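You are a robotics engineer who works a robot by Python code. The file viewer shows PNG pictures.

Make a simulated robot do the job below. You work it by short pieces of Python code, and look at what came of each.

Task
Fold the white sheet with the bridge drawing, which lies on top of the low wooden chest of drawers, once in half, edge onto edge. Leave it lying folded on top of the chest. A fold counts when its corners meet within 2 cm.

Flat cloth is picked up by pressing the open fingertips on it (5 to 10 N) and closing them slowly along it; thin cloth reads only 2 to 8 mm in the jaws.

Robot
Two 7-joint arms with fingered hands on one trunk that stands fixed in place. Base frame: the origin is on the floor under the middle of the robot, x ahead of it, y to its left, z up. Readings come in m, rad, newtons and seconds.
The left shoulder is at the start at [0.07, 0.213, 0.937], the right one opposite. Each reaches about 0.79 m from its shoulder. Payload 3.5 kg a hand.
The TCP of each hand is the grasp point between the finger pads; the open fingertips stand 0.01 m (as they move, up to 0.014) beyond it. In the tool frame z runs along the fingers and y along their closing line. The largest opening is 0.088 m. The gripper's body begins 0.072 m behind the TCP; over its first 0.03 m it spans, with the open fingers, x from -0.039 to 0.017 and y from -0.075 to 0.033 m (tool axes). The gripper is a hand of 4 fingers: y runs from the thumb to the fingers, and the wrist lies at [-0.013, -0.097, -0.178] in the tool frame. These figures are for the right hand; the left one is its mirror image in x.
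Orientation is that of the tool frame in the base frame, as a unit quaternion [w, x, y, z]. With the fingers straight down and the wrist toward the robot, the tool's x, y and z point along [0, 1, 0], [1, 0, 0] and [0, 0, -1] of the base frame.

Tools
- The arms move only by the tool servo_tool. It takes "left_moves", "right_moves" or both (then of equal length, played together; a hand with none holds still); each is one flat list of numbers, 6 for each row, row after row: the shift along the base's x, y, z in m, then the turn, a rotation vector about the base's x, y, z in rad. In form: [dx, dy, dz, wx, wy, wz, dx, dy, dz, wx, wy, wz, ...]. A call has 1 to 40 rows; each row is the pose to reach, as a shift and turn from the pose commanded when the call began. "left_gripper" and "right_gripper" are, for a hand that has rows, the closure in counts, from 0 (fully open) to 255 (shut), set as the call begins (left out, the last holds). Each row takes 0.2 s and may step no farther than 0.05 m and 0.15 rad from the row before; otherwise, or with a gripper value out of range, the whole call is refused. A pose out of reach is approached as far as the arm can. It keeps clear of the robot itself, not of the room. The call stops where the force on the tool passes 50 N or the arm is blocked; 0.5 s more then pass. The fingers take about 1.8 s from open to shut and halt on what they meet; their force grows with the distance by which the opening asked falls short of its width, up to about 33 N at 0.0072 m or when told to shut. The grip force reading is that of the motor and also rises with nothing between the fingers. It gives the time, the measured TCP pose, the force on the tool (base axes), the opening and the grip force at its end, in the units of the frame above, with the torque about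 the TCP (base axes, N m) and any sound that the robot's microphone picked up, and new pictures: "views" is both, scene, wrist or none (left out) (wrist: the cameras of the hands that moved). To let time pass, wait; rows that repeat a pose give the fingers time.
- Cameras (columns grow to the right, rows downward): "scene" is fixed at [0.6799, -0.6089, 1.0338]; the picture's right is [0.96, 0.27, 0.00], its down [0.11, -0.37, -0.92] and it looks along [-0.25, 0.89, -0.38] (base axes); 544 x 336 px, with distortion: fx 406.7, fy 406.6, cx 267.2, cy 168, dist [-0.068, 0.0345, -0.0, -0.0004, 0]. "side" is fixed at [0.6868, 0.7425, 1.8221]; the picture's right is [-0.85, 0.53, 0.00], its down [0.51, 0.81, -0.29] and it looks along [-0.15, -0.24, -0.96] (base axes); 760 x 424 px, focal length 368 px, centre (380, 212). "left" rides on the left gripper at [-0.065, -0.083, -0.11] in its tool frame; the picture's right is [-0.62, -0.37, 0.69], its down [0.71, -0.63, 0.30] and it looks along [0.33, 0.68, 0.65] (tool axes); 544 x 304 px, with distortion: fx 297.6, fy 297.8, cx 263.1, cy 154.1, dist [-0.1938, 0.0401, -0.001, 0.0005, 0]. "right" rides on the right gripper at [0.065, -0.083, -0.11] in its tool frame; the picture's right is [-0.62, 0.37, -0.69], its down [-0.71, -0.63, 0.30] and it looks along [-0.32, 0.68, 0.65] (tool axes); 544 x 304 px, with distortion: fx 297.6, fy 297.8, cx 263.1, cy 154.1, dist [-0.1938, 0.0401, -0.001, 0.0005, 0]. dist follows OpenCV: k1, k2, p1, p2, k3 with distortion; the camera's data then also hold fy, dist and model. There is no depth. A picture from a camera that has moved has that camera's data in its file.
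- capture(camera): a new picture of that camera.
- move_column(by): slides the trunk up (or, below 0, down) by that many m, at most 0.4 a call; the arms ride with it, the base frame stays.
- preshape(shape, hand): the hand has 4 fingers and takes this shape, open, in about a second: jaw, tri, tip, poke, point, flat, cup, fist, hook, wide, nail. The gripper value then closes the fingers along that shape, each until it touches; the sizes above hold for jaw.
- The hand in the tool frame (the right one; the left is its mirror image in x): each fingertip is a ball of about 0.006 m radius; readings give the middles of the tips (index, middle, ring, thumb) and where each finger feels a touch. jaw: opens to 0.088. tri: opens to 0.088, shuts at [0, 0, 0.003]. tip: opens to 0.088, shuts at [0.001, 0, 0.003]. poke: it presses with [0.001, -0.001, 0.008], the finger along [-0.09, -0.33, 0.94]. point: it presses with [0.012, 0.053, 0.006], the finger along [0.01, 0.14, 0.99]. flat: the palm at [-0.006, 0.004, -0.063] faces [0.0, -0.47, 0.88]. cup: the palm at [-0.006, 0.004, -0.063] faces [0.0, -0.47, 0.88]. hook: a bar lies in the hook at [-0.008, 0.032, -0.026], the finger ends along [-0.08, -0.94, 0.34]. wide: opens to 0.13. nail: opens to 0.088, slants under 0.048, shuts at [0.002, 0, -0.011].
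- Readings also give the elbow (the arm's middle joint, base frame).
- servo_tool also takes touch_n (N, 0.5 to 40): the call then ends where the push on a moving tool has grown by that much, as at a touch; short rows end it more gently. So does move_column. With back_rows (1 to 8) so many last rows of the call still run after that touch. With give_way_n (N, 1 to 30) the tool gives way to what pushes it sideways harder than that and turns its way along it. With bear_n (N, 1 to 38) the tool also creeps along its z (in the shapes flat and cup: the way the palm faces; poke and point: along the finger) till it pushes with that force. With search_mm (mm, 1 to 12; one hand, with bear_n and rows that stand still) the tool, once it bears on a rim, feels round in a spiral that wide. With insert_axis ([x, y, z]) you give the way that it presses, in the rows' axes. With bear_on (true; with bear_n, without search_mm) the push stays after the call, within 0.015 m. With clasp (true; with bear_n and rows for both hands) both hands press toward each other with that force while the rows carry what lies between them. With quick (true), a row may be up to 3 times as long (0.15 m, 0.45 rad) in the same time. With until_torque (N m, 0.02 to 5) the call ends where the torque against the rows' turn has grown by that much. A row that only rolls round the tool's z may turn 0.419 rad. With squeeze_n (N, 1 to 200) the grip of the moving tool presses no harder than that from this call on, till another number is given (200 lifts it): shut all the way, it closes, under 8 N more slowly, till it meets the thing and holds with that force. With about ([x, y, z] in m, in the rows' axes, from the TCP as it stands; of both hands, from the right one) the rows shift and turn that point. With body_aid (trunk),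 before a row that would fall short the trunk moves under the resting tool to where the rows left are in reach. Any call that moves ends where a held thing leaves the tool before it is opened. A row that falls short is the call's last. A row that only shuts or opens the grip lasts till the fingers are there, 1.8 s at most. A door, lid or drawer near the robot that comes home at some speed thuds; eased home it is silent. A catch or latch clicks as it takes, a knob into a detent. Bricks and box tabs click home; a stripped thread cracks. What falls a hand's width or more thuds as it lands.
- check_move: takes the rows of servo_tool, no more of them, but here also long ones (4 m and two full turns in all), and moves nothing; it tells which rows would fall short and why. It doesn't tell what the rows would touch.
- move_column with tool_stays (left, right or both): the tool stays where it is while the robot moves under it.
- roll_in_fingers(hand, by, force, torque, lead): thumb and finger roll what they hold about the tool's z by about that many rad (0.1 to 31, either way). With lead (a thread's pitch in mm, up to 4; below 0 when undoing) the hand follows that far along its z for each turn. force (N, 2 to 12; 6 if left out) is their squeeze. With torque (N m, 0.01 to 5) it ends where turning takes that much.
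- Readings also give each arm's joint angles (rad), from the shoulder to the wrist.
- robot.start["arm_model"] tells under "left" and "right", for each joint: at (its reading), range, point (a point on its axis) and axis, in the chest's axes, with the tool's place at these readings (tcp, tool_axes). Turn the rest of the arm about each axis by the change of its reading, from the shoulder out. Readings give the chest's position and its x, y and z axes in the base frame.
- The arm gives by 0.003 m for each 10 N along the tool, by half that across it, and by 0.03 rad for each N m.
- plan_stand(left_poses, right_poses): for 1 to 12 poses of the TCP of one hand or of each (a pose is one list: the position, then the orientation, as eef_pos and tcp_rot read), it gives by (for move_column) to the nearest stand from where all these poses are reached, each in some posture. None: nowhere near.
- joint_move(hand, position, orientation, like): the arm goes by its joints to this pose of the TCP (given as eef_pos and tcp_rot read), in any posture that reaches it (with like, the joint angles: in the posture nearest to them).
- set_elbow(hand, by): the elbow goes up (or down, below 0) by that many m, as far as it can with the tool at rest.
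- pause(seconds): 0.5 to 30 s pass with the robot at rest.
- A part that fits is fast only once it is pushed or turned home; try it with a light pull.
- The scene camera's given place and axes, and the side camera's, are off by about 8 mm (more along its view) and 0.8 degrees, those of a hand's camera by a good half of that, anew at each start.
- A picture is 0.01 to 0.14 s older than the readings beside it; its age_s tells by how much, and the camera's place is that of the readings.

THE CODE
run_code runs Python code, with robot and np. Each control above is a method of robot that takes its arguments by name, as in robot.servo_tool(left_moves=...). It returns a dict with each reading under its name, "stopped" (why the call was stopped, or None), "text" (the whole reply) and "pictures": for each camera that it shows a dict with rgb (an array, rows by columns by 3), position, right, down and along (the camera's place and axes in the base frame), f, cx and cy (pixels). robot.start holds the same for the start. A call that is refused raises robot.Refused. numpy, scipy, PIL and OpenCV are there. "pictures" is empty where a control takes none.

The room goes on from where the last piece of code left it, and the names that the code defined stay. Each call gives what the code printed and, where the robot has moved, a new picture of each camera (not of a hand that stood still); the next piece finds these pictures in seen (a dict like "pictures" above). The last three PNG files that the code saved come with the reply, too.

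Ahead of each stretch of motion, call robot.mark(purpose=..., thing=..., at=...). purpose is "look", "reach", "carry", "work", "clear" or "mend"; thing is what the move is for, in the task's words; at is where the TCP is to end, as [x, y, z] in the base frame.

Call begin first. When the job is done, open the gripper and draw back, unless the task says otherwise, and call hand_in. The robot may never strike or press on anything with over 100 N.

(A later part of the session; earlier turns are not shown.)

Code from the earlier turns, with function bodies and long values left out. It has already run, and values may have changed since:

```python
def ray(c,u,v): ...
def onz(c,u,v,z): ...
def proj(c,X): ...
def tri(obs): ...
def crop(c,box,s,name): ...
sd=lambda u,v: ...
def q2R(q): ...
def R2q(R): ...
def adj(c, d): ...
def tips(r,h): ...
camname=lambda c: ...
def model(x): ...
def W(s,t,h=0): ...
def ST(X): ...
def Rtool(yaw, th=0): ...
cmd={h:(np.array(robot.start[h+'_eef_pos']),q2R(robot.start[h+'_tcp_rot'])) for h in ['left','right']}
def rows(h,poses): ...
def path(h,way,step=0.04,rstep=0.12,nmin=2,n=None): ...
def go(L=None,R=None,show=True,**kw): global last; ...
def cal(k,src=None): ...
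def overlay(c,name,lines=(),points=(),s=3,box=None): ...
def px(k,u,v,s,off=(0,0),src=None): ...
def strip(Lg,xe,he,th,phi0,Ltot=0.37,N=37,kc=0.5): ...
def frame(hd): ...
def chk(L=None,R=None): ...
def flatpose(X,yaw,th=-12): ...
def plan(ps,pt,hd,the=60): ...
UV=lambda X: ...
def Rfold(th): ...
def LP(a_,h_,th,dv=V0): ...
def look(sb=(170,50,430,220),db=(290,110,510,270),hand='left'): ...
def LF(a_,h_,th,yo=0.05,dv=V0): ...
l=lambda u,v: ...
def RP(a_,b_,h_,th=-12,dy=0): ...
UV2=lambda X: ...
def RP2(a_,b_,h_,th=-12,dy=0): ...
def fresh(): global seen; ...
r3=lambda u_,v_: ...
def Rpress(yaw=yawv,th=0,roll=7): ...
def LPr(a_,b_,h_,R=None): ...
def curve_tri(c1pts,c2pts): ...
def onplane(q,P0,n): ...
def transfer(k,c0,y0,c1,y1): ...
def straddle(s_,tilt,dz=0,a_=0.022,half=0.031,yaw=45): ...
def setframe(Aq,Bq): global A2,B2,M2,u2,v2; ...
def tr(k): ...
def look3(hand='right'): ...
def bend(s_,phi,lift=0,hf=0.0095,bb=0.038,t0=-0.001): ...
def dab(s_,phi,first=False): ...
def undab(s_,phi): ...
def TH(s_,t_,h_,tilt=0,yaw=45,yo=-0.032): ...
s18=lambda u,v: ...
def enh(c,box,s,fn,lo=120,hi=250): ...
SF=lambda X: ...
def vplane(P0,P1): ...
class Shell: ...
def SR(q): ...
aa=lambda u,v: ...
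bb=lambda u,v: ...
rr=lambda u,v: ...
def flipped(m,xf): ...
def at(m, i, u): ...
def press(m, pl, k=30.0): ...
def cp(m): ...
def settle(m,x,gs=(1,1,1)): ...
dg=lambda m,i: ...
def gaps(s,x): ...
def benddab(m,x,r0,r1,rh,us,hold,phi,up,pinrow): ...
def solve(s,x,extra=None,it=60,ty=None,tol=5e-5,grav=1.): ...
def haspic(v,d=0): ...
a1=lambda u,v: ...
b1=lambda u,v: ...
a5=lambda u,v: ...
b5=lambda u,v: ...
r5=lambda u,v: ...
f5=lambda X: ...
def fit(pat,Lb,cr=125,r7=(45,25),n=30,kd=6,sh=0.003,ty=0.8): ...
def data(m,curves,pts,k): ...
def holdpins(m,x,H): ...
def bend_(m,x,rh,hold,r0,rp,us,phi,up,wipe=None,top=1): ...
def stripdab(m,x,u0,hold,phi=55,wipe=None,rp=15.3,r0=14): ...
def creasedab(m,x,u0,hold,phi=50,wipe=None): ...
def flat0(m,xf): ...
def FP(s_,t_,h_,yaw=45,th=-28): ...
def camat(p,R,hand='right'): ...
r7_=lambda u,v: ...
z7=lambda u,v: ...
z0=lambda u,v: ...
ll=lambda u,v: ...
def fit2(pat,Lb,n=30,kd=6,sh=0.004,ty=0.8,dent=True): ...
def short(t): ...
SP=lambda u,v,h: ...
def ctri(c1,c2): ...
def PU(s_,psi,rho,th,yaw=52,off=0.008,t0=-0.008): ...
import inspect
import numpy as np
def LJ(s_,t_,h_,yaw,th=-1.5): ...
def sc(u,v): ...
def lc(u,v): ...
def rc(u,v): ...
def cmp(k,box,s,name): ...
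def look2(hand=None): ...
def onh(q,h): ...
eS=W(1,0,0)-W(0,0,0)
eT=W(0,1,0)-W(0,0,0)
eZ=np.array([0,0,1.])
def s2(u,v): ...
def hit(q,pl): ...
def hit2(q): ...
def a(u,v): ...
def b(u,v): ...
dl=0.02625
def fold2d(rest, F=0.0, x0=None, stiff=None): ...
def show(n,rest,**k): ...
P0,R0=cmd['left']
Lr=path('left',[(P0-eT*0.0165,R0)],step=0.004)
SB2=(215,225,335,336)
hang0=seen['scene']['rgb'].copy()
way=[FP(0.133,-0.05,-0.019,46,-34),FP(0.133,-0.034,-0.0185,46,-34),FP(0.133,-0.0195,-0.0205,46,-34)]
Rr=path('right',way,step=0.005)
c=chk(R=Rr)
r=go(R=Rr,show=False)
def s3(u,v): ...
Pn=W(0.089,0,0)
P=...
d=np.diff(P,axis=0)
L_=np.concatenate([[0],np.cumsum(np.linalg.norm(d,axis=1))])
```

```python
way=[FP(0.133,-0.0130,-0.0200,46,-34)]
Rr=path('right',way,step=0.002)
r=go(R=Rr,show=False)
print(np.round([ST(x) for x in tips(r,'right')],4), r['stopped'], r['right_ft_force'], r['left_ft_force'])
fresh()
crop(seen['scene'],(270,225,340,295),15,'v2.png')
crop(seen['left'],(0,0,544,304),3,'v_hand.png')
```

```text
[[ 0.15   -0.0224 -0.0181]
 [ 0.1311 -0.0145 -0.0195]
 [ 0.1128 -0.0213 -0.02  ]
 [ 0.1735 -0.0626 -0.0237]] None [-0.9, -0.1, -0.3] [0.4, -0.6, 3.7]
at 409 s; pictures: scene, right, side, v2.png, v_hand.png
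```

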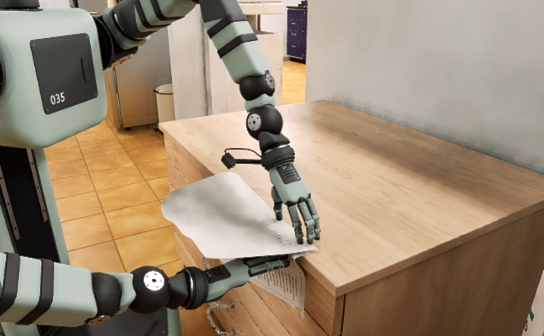

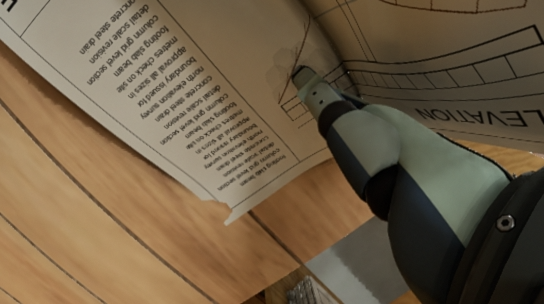

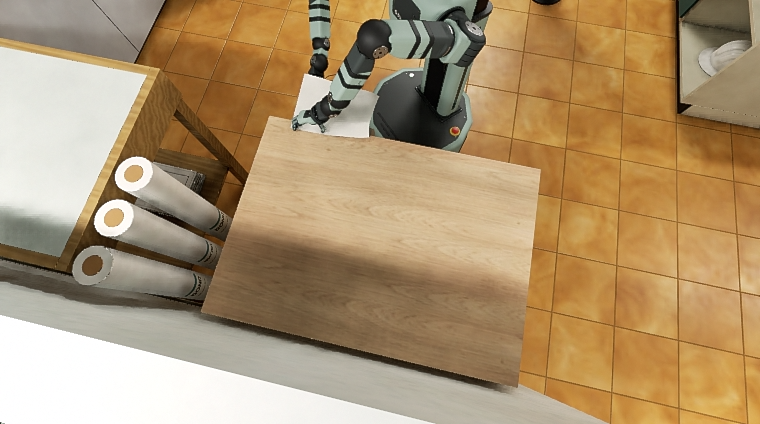

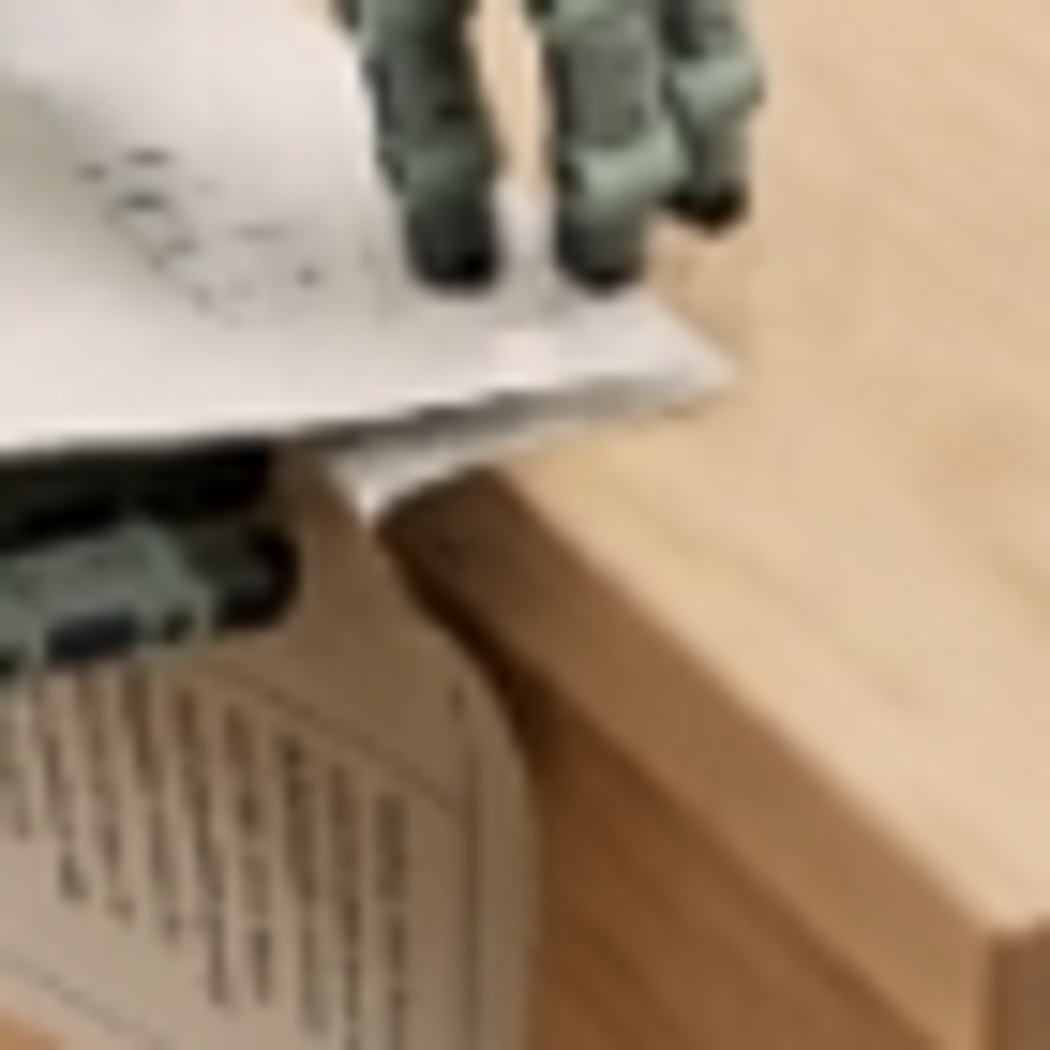

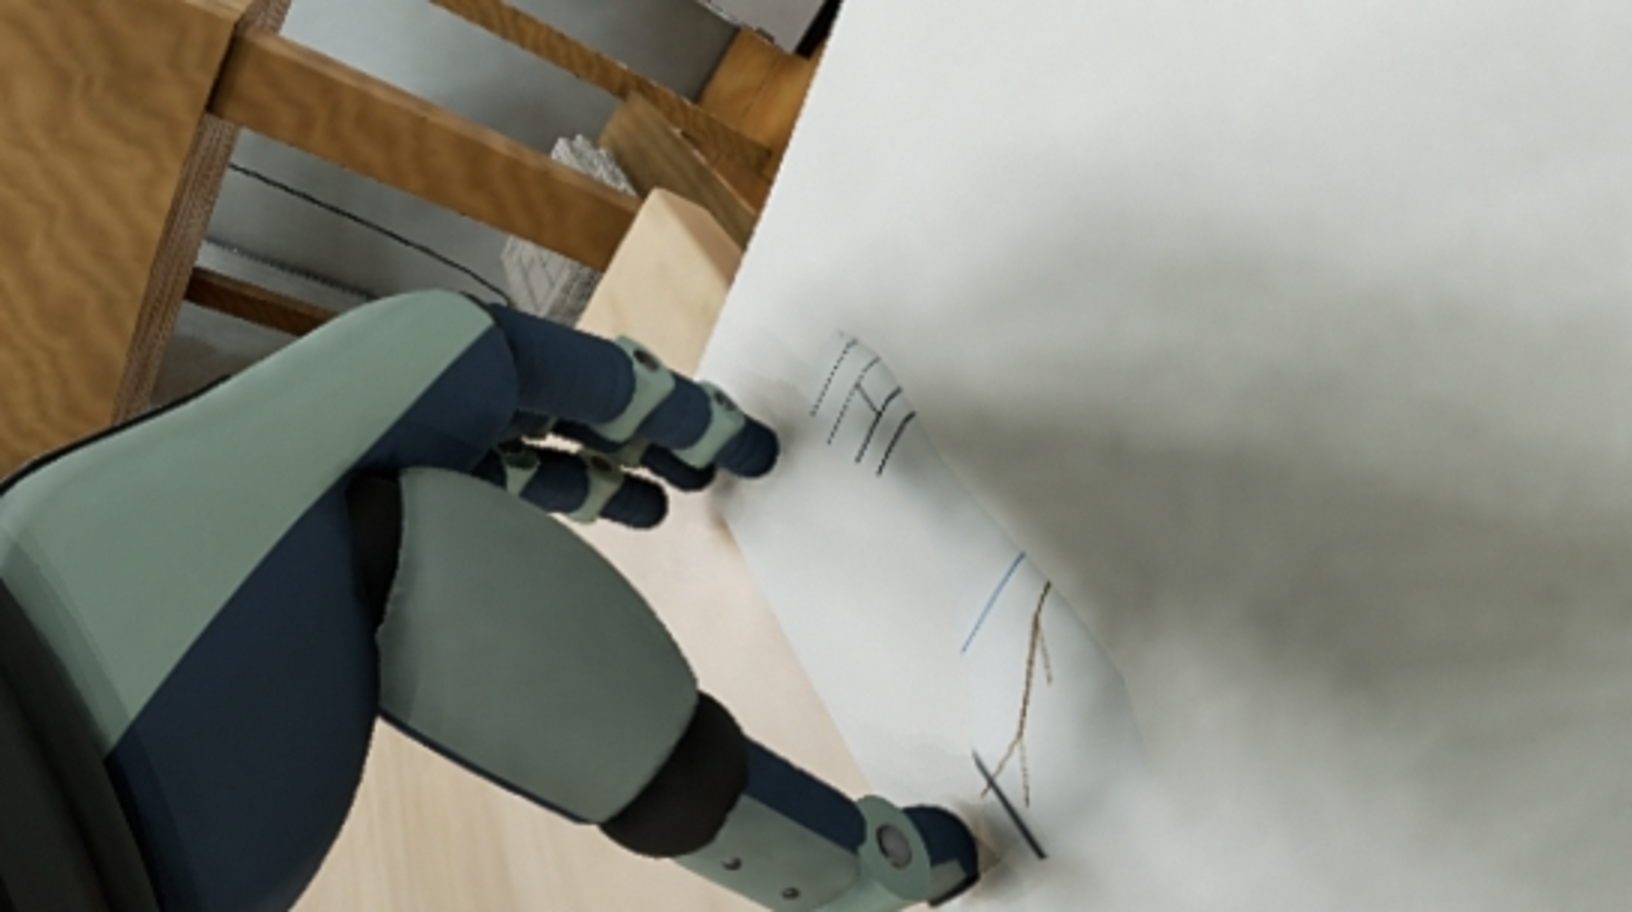

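```python
way=[FP(0.133,-0.035,-0.019,46,-34),FP(0.133,-0.072,-0.024,46,-34)]
Rr=path('right',way,step=0.007)
robot.mark(purpose='mend',thing='white sheet with the bridge drawing',at=[float(x) for x in way[-1][0]])
r=go(R=Rr,show=False)
print(np.round([ST(x) for x in tips(r,'right')],4), r['stopped'], r['right_ft_force'], r['left_ft_force'])
print(np.round([ST(x) for x in tips(r,'left')],4))
fresh()
old={'scene':hang0}; new={'scene':seen['scene']['rgb']}
cmp('scene',(160,165,335,336),7,'c1.png')
crop(seen['scene'],SB2,10,'v2.png')
crop(seen['left'],(0,0,544,304),3,'v_hand.png')
```

```text
[[ 0.1499 -0.0807 -0.0216]
 [ 0.131  -0.0729 -0.0231]
 [ 0.1127 -0.0796 -0.0236]
 [ 0.1734 -0.121  -0.0272]] None [0.1, -1.2, 0.3] [0.2, 0.5, 2.8]
[[0.1262 0.0128 0.0063]
 [0.1158 0.0261 0.0096]
 [0.1131 0.0395 0.0142]
 [0.2127 0.0225 0.0095]]
at 411 s; pictures: scene, right, side, c1.png, v2.png, v_hand.png
```

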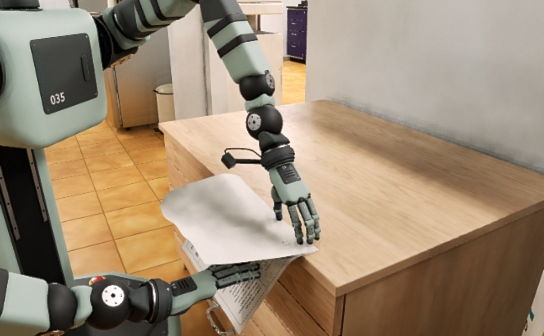

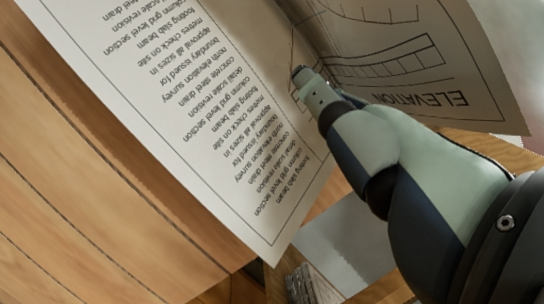

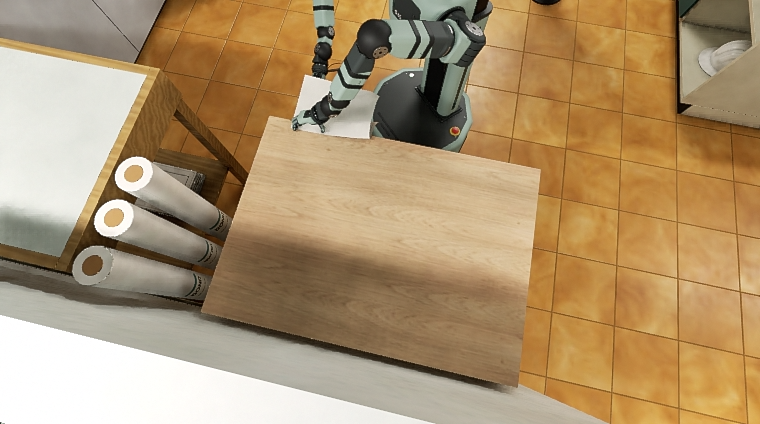

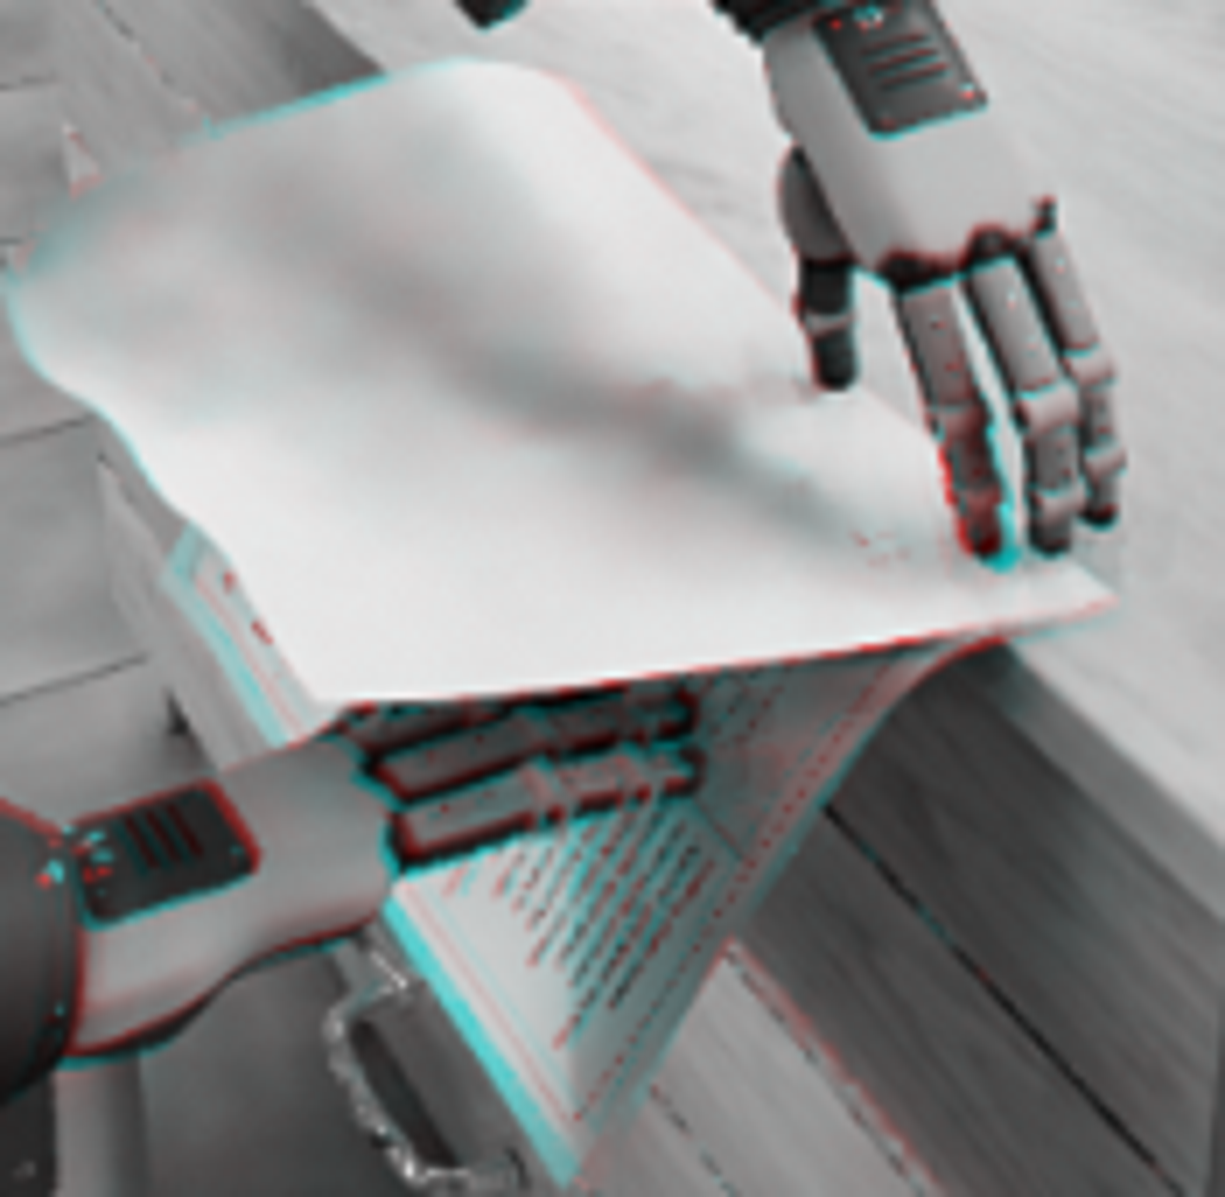

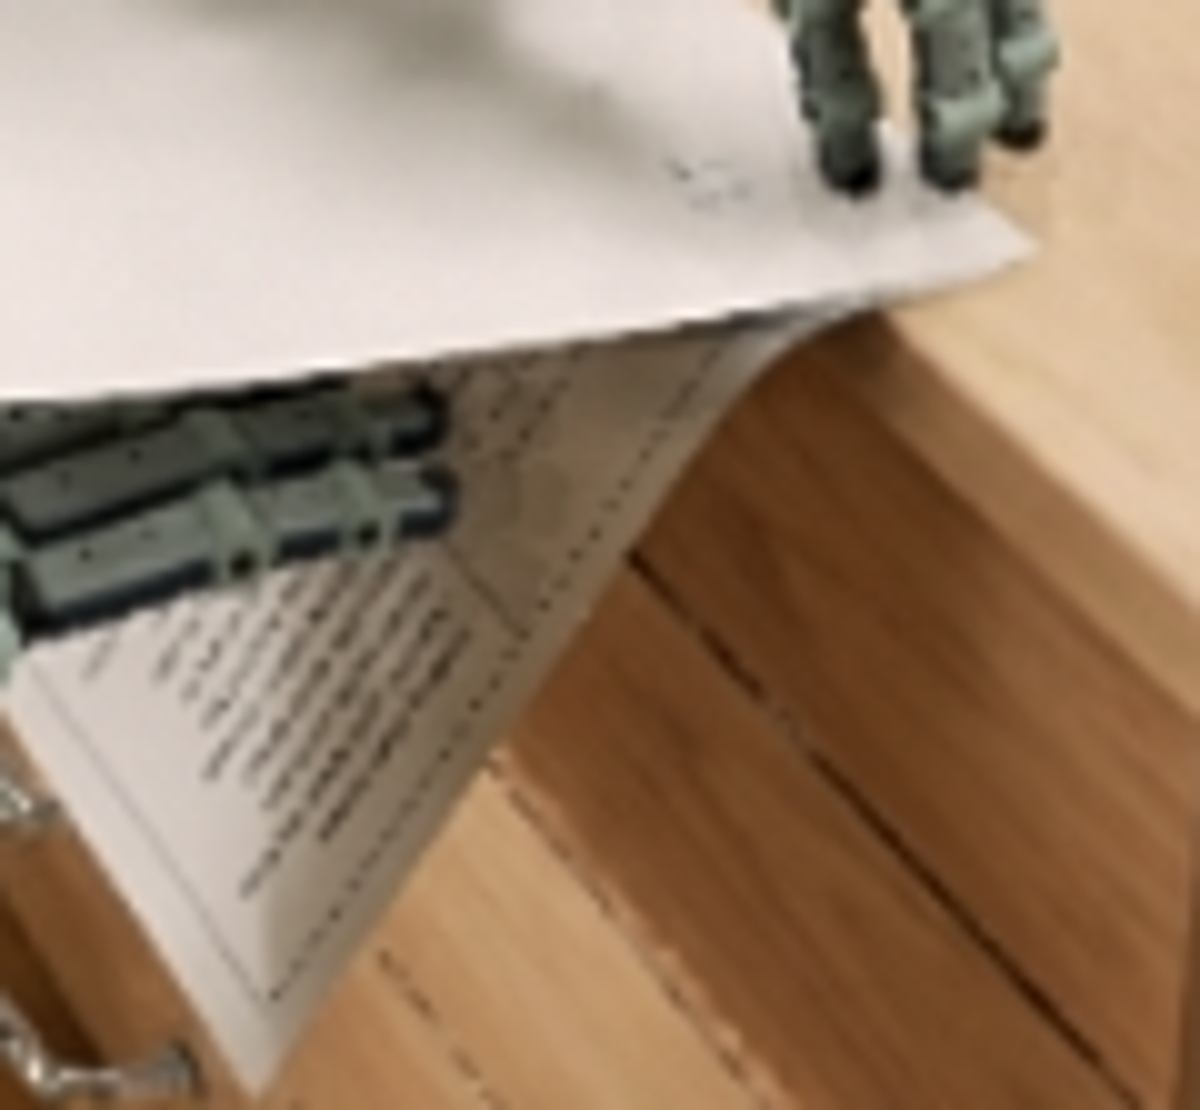

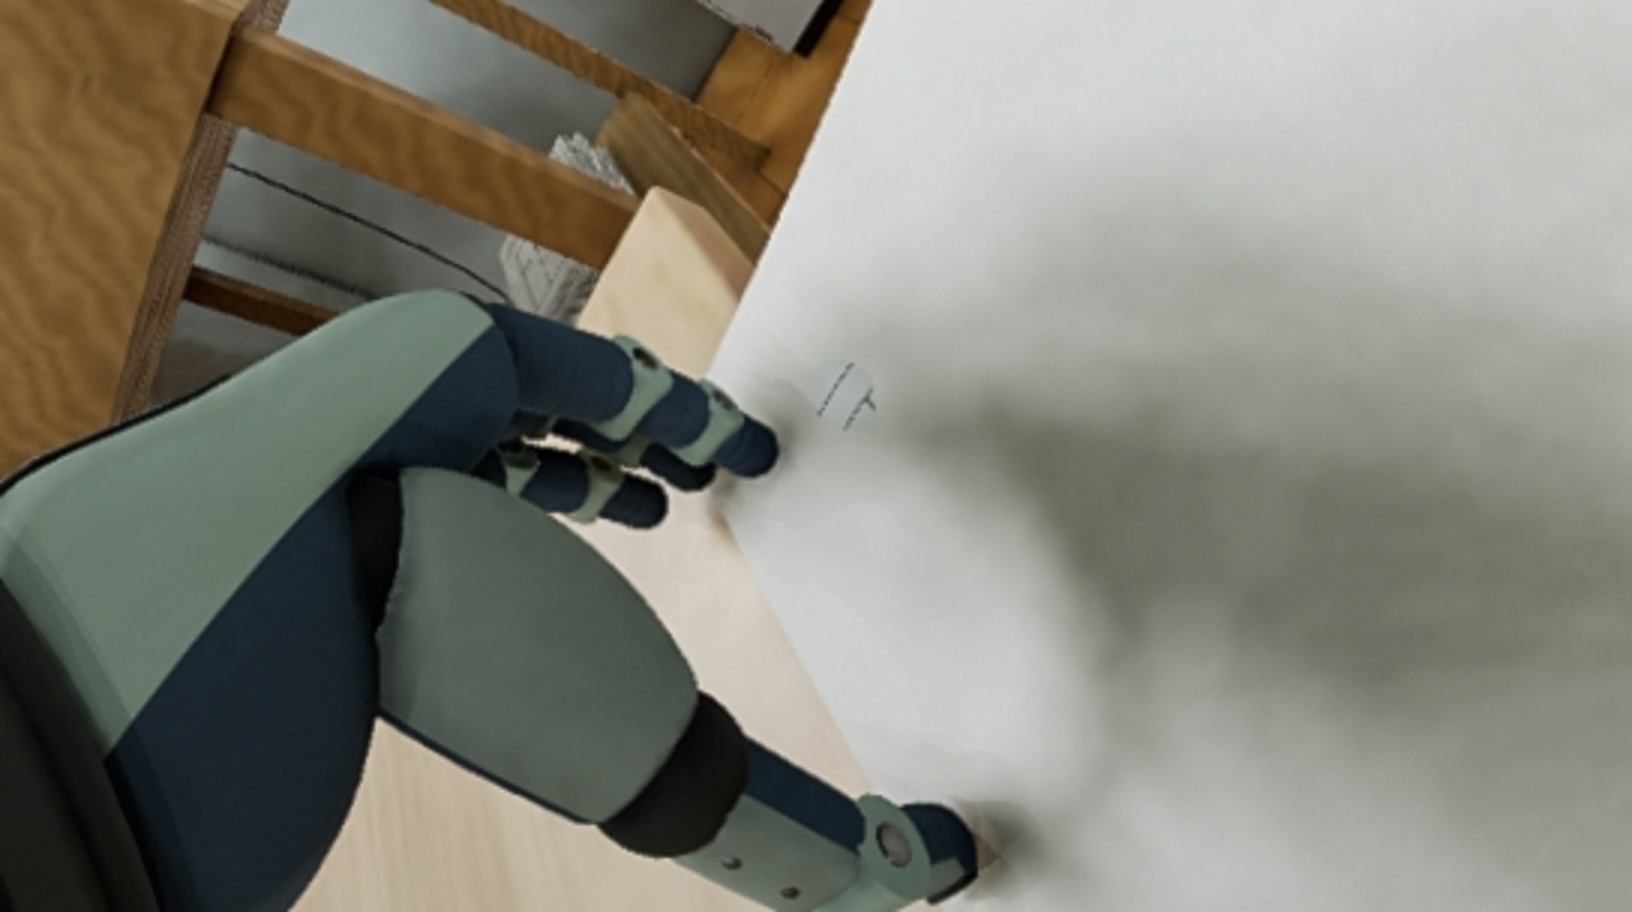

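```python
print(Shell.__doc__)
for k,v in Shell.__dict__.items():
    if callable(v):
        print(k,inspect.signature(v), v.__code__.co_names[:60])
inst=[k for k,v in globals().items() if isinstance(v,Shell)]
print(inst)
if inst:
    o=globals()[inst[0]]
    for k,v in o.__dict__.items(): print(k, getattr(v,'shape',v))
import time
```

```text
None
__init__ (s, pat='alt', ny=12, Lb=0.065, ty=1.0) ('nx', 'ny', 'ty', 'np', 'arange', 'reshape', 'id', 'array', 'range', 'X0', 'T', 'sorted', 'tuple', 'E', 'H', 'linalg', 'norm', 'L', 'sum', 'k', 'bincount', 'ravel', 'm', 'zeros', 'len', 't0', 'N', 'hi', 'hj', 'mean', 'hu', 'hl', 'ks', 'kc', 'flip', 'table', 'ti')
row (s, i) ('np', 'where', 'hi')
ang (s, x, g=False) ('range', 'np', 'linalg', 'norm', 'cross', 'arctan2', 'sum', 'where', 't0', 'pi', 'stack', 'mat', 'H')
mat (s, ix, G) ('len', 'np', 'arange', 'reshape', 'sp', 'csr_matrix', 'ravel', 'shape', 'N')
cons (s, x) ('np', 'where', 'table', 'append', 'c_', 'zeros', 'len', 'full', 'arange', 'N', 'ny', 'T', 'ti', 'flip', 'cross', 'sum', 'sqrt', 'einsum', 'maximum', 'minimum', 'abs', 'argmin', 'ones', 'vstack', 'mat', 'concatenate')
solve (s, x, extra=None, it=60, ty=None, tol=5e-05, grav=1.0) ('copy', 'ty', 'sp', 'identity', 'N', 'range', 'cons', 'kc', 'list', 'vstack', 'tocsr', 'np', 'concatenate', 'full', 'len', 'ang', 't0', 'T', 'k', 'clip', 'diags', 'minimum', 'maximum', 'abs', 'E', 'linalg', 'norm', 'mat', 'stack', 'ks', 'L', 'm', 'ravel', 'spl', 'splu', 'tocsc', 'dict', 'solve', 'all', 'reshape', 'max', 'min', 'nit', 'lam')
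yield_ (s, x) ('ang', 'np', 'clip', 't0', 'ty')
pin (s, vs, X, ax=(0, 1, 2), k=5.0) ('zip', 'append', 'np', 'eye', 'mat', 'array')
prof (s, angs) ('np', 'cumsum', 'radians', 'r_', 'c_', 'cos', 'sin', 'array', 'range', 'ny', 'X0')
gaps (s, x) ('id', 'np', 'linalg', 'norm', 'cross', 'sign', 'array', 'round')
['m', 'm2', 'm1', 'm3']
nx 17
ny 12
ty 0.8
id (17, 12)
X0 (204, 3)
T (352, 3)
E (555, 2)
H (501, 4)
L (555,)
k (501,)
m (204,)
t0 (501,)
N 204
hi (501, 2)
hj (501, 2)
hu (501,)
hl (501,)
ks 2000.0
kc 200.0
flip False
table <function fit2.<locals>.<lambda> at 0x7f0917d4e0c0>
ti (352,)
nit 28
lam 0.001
at 411 s; pictures: none, as the robot has not moved
```

```python
def mk(pat):
    M=Shell(pat=pat,Lb=0.080,ty=3.0)
    x=M.prof([0,0,0,0,0,8,23,113,26,16,8,3,-1,-2,-14])
    return M,x
try:
    M,x=mk('alt')
except Exception as e:
    print('err',e); M=Shell(pat='alt',Lb=0.08,ty=3.0); x=M.prof([0,0,0,0,0,0,8,23,113,26,16,8,3,-1,-2,-14])
print(M.table); print(np.round(x[M.id[:,0]]*1000,1))
print(np.round(np.degrees(M.ang(x)[M.row(8)]),1), M.hu[M.row(8)], M.hl[M.row(8)])
print(M.gaps(x))
```

```text
err index 16 is out of bounds for axis 0 with size 16
<function Shell.__init__.<locals>.<lambda> at 0x7f0917c26c00>
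[[  0.    0.    1. ]
 [  0.   26.2   1. ]
 [  0.   52.5   1. ]
 [  0.   78.8   1. ]
 [  0.  105.    1. ]
 [  0.  131.2   1. ]
 [  0.  157.5   1. ]
 [  0.  183.5   4.7]
 [  0.  206.   18.2]
 [  0.  184.8  33.6]
 [  0.  158.9  38.2]
 [  0.  132.8  35.4]
 [  0.  107.3  29.1]
 [  0.   82.2  21.4]
 [  0.   57.   14.2]
 [  0.   31.5   7.8]
 [  0.    5.3   7.8]]
[113. 113. 113. 113. 113. 113. 113. 113. 113. 113. 113.] [0.0135 0.0405 0.0675 0.0945 0.1215 0.1485 0.1755 0.2025 0.2295 0.2565 0.2835] [8. 8. 8. 8. 8. 8. 8. 8. 8. 8. 8.]
C-B [0.  5.3 6.8] 8.6  D-A [0.  5.3 6.8] 8.6
at 411 s; pictures: none, as the robot has not moved
```

```python
def run3(pat,kinks,x=None,crease=78):
    M=Shell(pat=pat,Lb=0.080,ty=3.0)
    if x is None: x=M.prof([0,0,0,0,0,0,8,23,113,26,16,8,3,-1,-2,-14])
    M.t0[M.row(8)]=np.radians(crease)
    for (rw,u0,u1,deg) in kinks:
        ix=M.row(rw); ix=ix[(M.hu[ix]>=u0)&(M.hu[ix]<=u1)]
        M.t0[ix]=np.radians(deg)
    for k in range(4):
        x=M.solve(x,it=80)
    return M,x
t_=time.time()
base=[(7,0,0.11,14),(9,0,0.14,-25),(10,0,0.14,-23),(11,0,0.14,-15),(14,0,0.3,-12),(10,0.19,0.3,15)]
res={}
for pat in ['alt','same']:
    try:
        M,x=run3(pat,base); res[pat]=x
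        print(pat,'base',M.gaps(x),M.nit,round(time.time()-t_,1))
        for n,add in [('6:-25 u<.11',[(6,0,0.11,-25)]),('6:-15 u<.08',[(6,0,0.08,-15)]),('6:-35 u<.14',[(6,0,0.14,-35)]),('6:-25+10:0',[(6,0,0.11,-25),(10,0,0.14,0)])]:
            M2,x2=run3(pat,base+add,x=x.copy()); print('   ',n,M2.gaps(x2),round(time.time()-t_,1))
    except Exception as e:
        print(pat,'err',repr(e))
```

```text
alt base C-B [ 10.7 -11.1   0.9] 15.4  D-A [10.3  5.3  1.3] 11.6 0 0.4
    6:-25 u<.11 C-B [ 6.8 -5.2  0.9] 8.6  D-A [6.5 7.  1.2] 9.6 0.6
    6:-15 u<.08 C-B [ 8.3 -7.7  0.9] 11.3  D-A [7.9 5.9 1.2] 10.0 0.8
    6:-35 u<.14 C-B [ 7.  -3.6  0.9] 7.9  D-A [6.7 8.9 1.1] 11.2 1.0
    6:-25+10:0 C-B [ 5.3 -0.9  1.1] 5.5  D-A [5.1 8.7 1.2] 10.2 1.3
same err KeyError('same')
at 411 s; pictures: none, as the robot has not moved
```

```python
way=[FP(0.09,-0.085,-0.024,46,-34),FP(0.022,-0.09,-0.02,46,-33),FP(0.010,-0.088,0.025,46,-26),FP(0.015,-0.075,0.08,46,-15)]
Rr=path('right',way,step=0.026)
c=chk(R=Rr); print(c,len(Rr)); assert 'every row' in c
robot.mark(purpose='clear',thing='white sheet with the bridge drawing',at=[float(x) for x in way[-1][0]])
r=go(R=Rr,show=False)
P0,R0=cmd['left']
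way=[(P0+eT*0.10+eS*0.01,R0),(P0+eT*0.213+eS*0.025,R0)]
Lr=path('left',way,step=0.008)
c=chk(L=Lr); print(c,len(Lr)); assert 'every row' in c
robot.mark(purpose='carry',thing='white sheet with the bridge drawing',at=[float(x) for x in way[-1][0]])
r=go(L=Lr,bear_n=4,insert_axis=[0,0,-1],bear_on=True,show=False)
print(np.round([ST(x) for x in tips(r,'left')],4), r['stopped'], r['left_ft_force'])
SB=(200,120,420,280); DB=(255,100,405,215)
def a(u,v): return px('scene',u,v,6,SB[:2])
def b(u,v): return px('side',u,v,8,DB[:2])
fresh(); look2('left')
```

```text
every row is in reach 12
every row is in reach 33
[[0.1481 0.2257 0.0065]
 [0.1403 0.2386 0.0088]
 [0.1375 0.252  0.0134]
 [0.2365 0.2349 0.0073]] None [-0.3, -0.8, 4.1]
at 425 s; pictures: scene, right, left, side, v1.png, v2.png, v_hand.png
```

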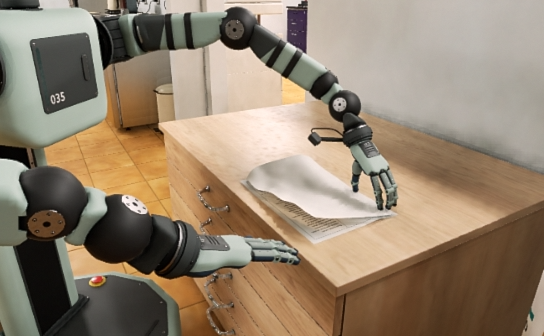

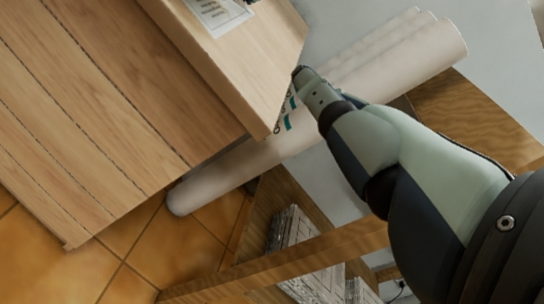

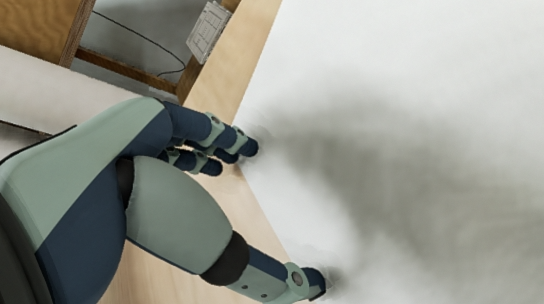

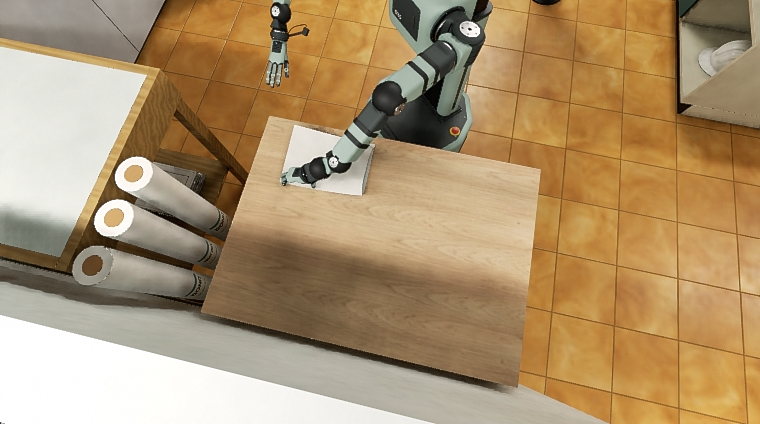

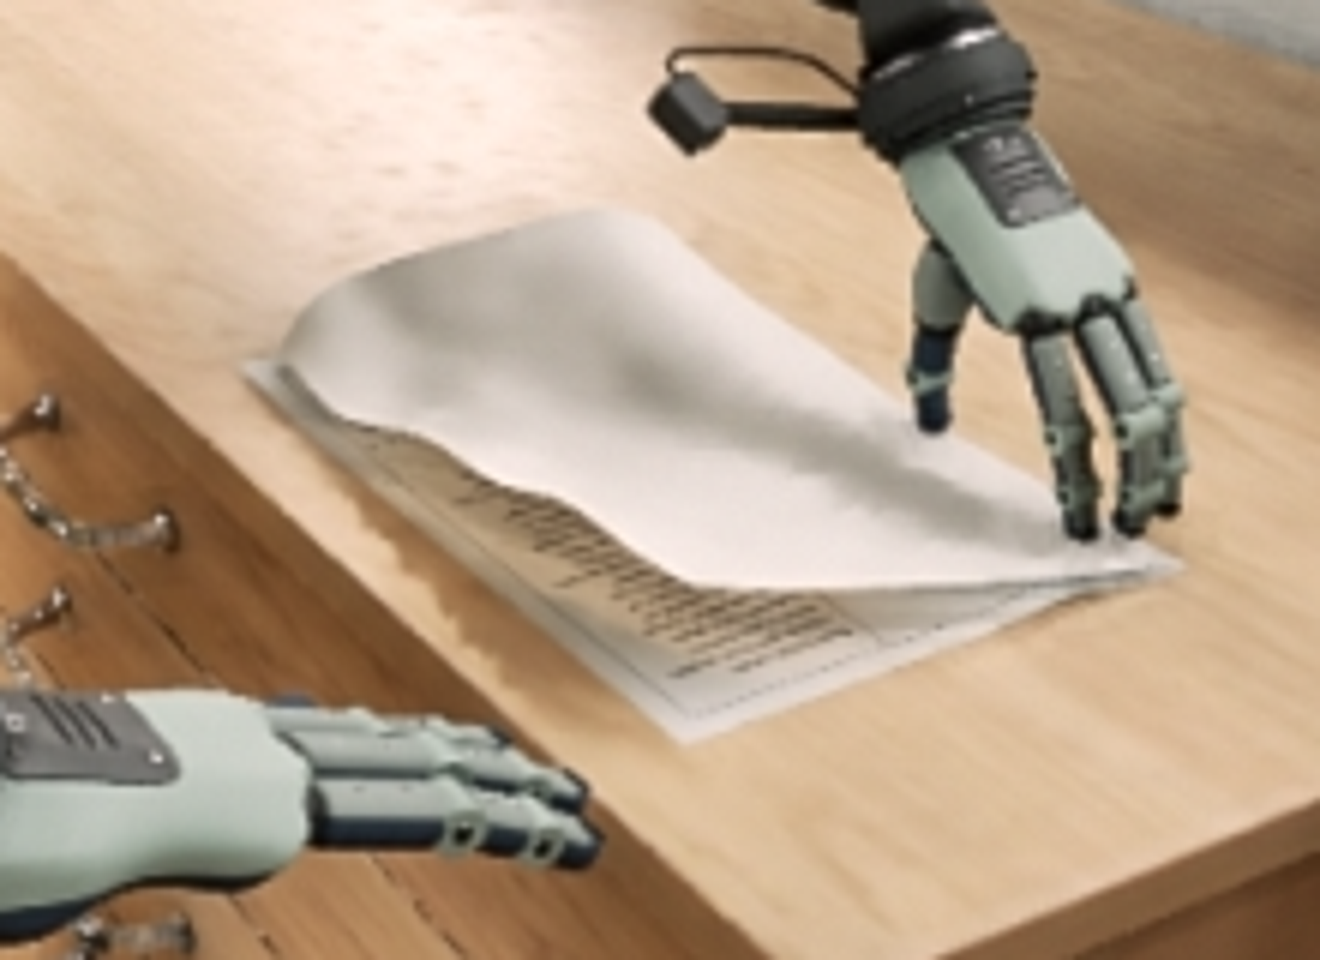

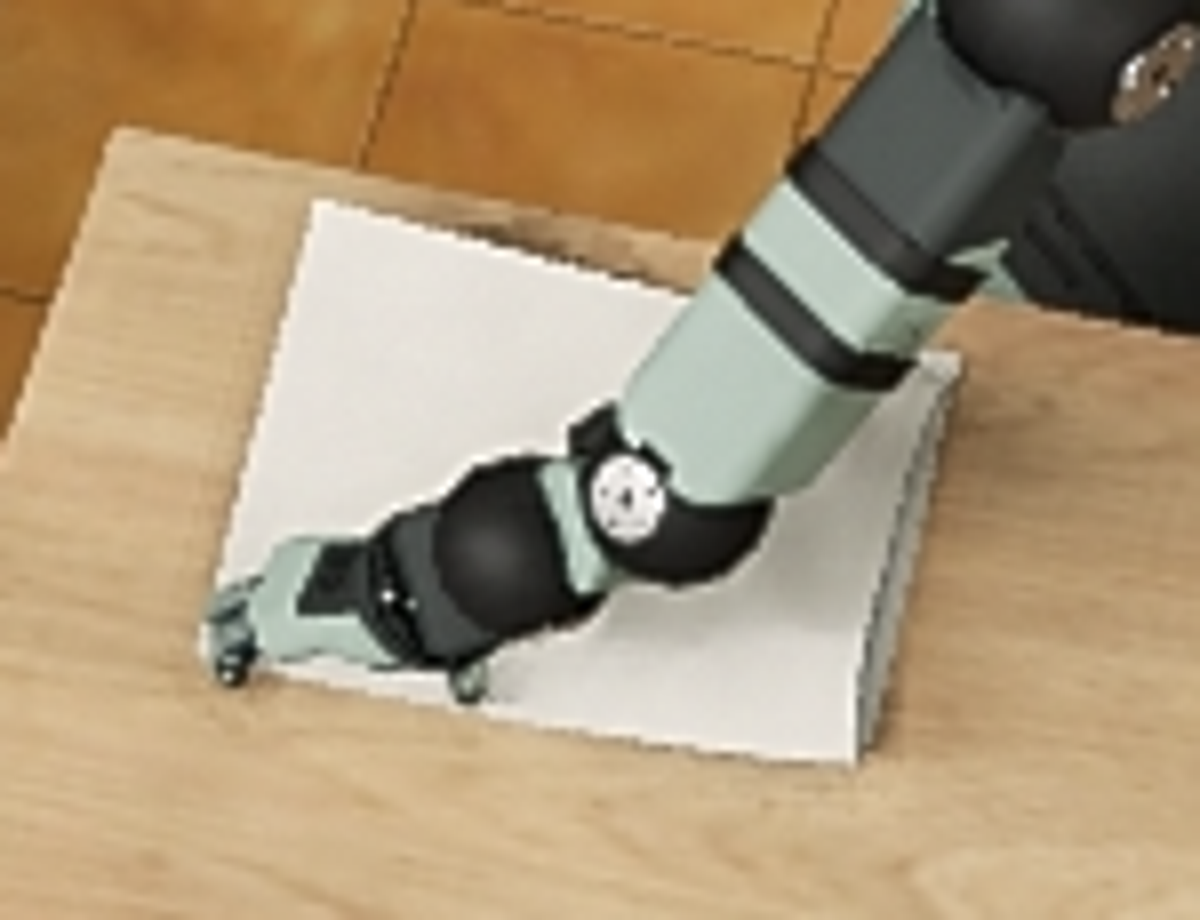

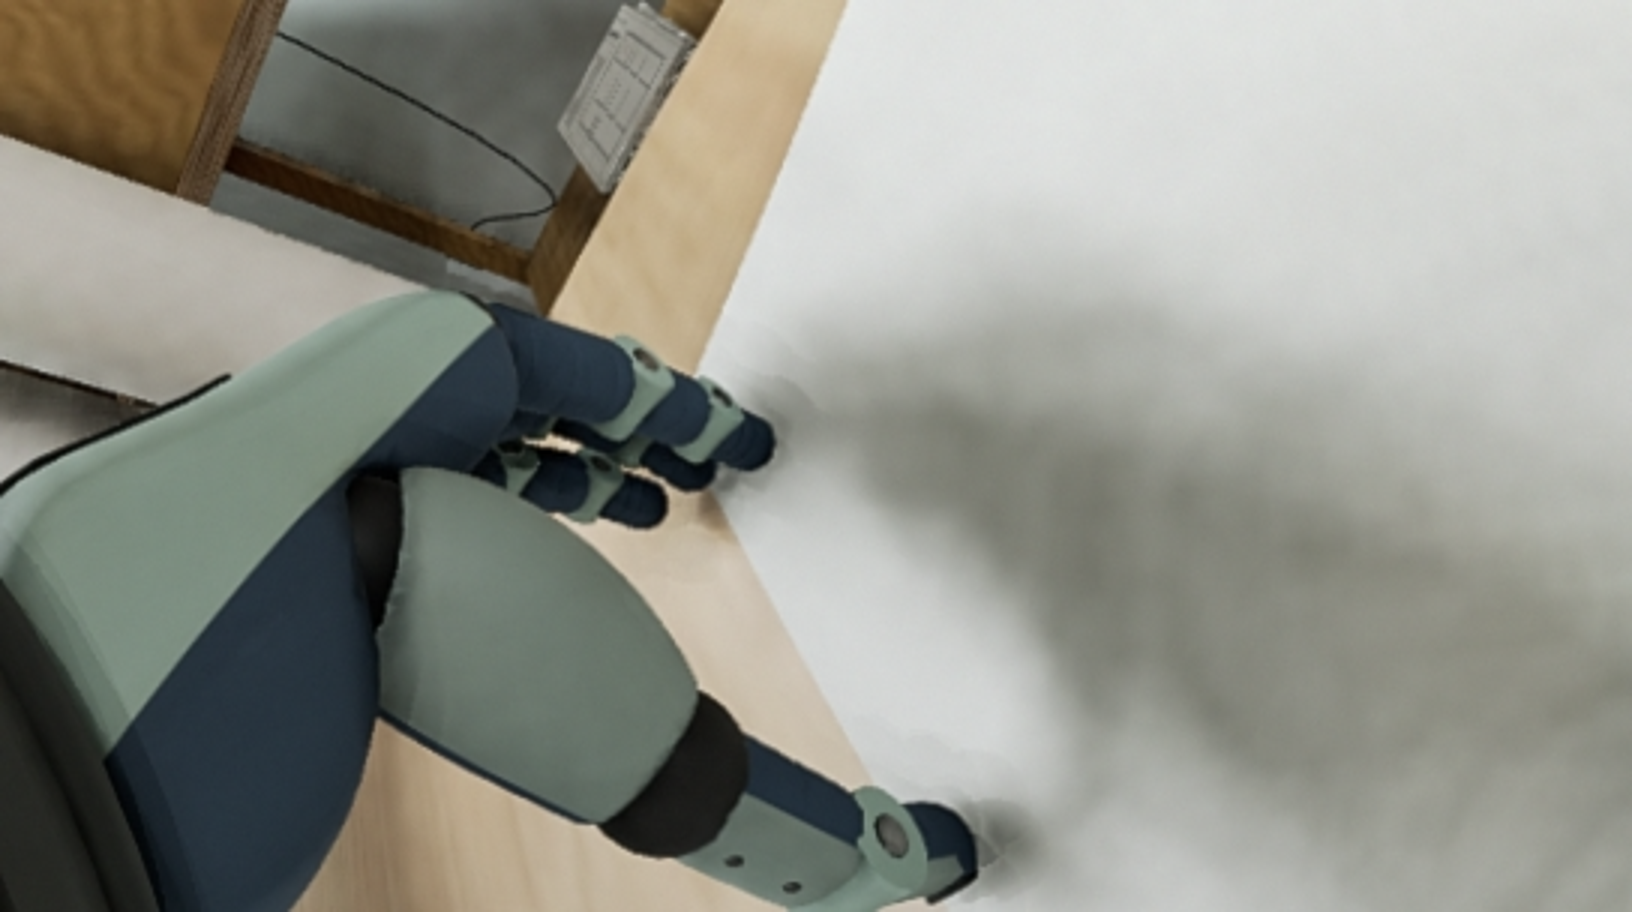

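```python
P0,R0=cmd['left']
hs=[0.002,0.004,0.007,0.010,0.013,0.016,0.019,0.022,0.025,0.028,0.032,0.037,0.044,0.054]
Lr=[(P0+eZ*h,R0) for h in hs]
sv=cmd['left']; cmd['left']=Lr[-1]
way2=[LJ(0.25,0.205,0.11,-44),LJ(0.40,0.15,0.15,-38)]
Lr+=path('left',way2,step=0.03); cmd['left']=sv
c=chk(L=Lr); print(c,len(Lr)); assert 'every row' in c
robot.mark(purpose='clear',thing='white sheet with the bridge drawing',at=[float(x) for x in way2[-1][0]])
r=go(L=Lr,show=False)
print(r['stopped'])
fresh(); look2('left')
```

```text
every row is in reach 24
None
at 434 s; pictures: scene, left, side, v1.png, v2.png, v_hand.png
```

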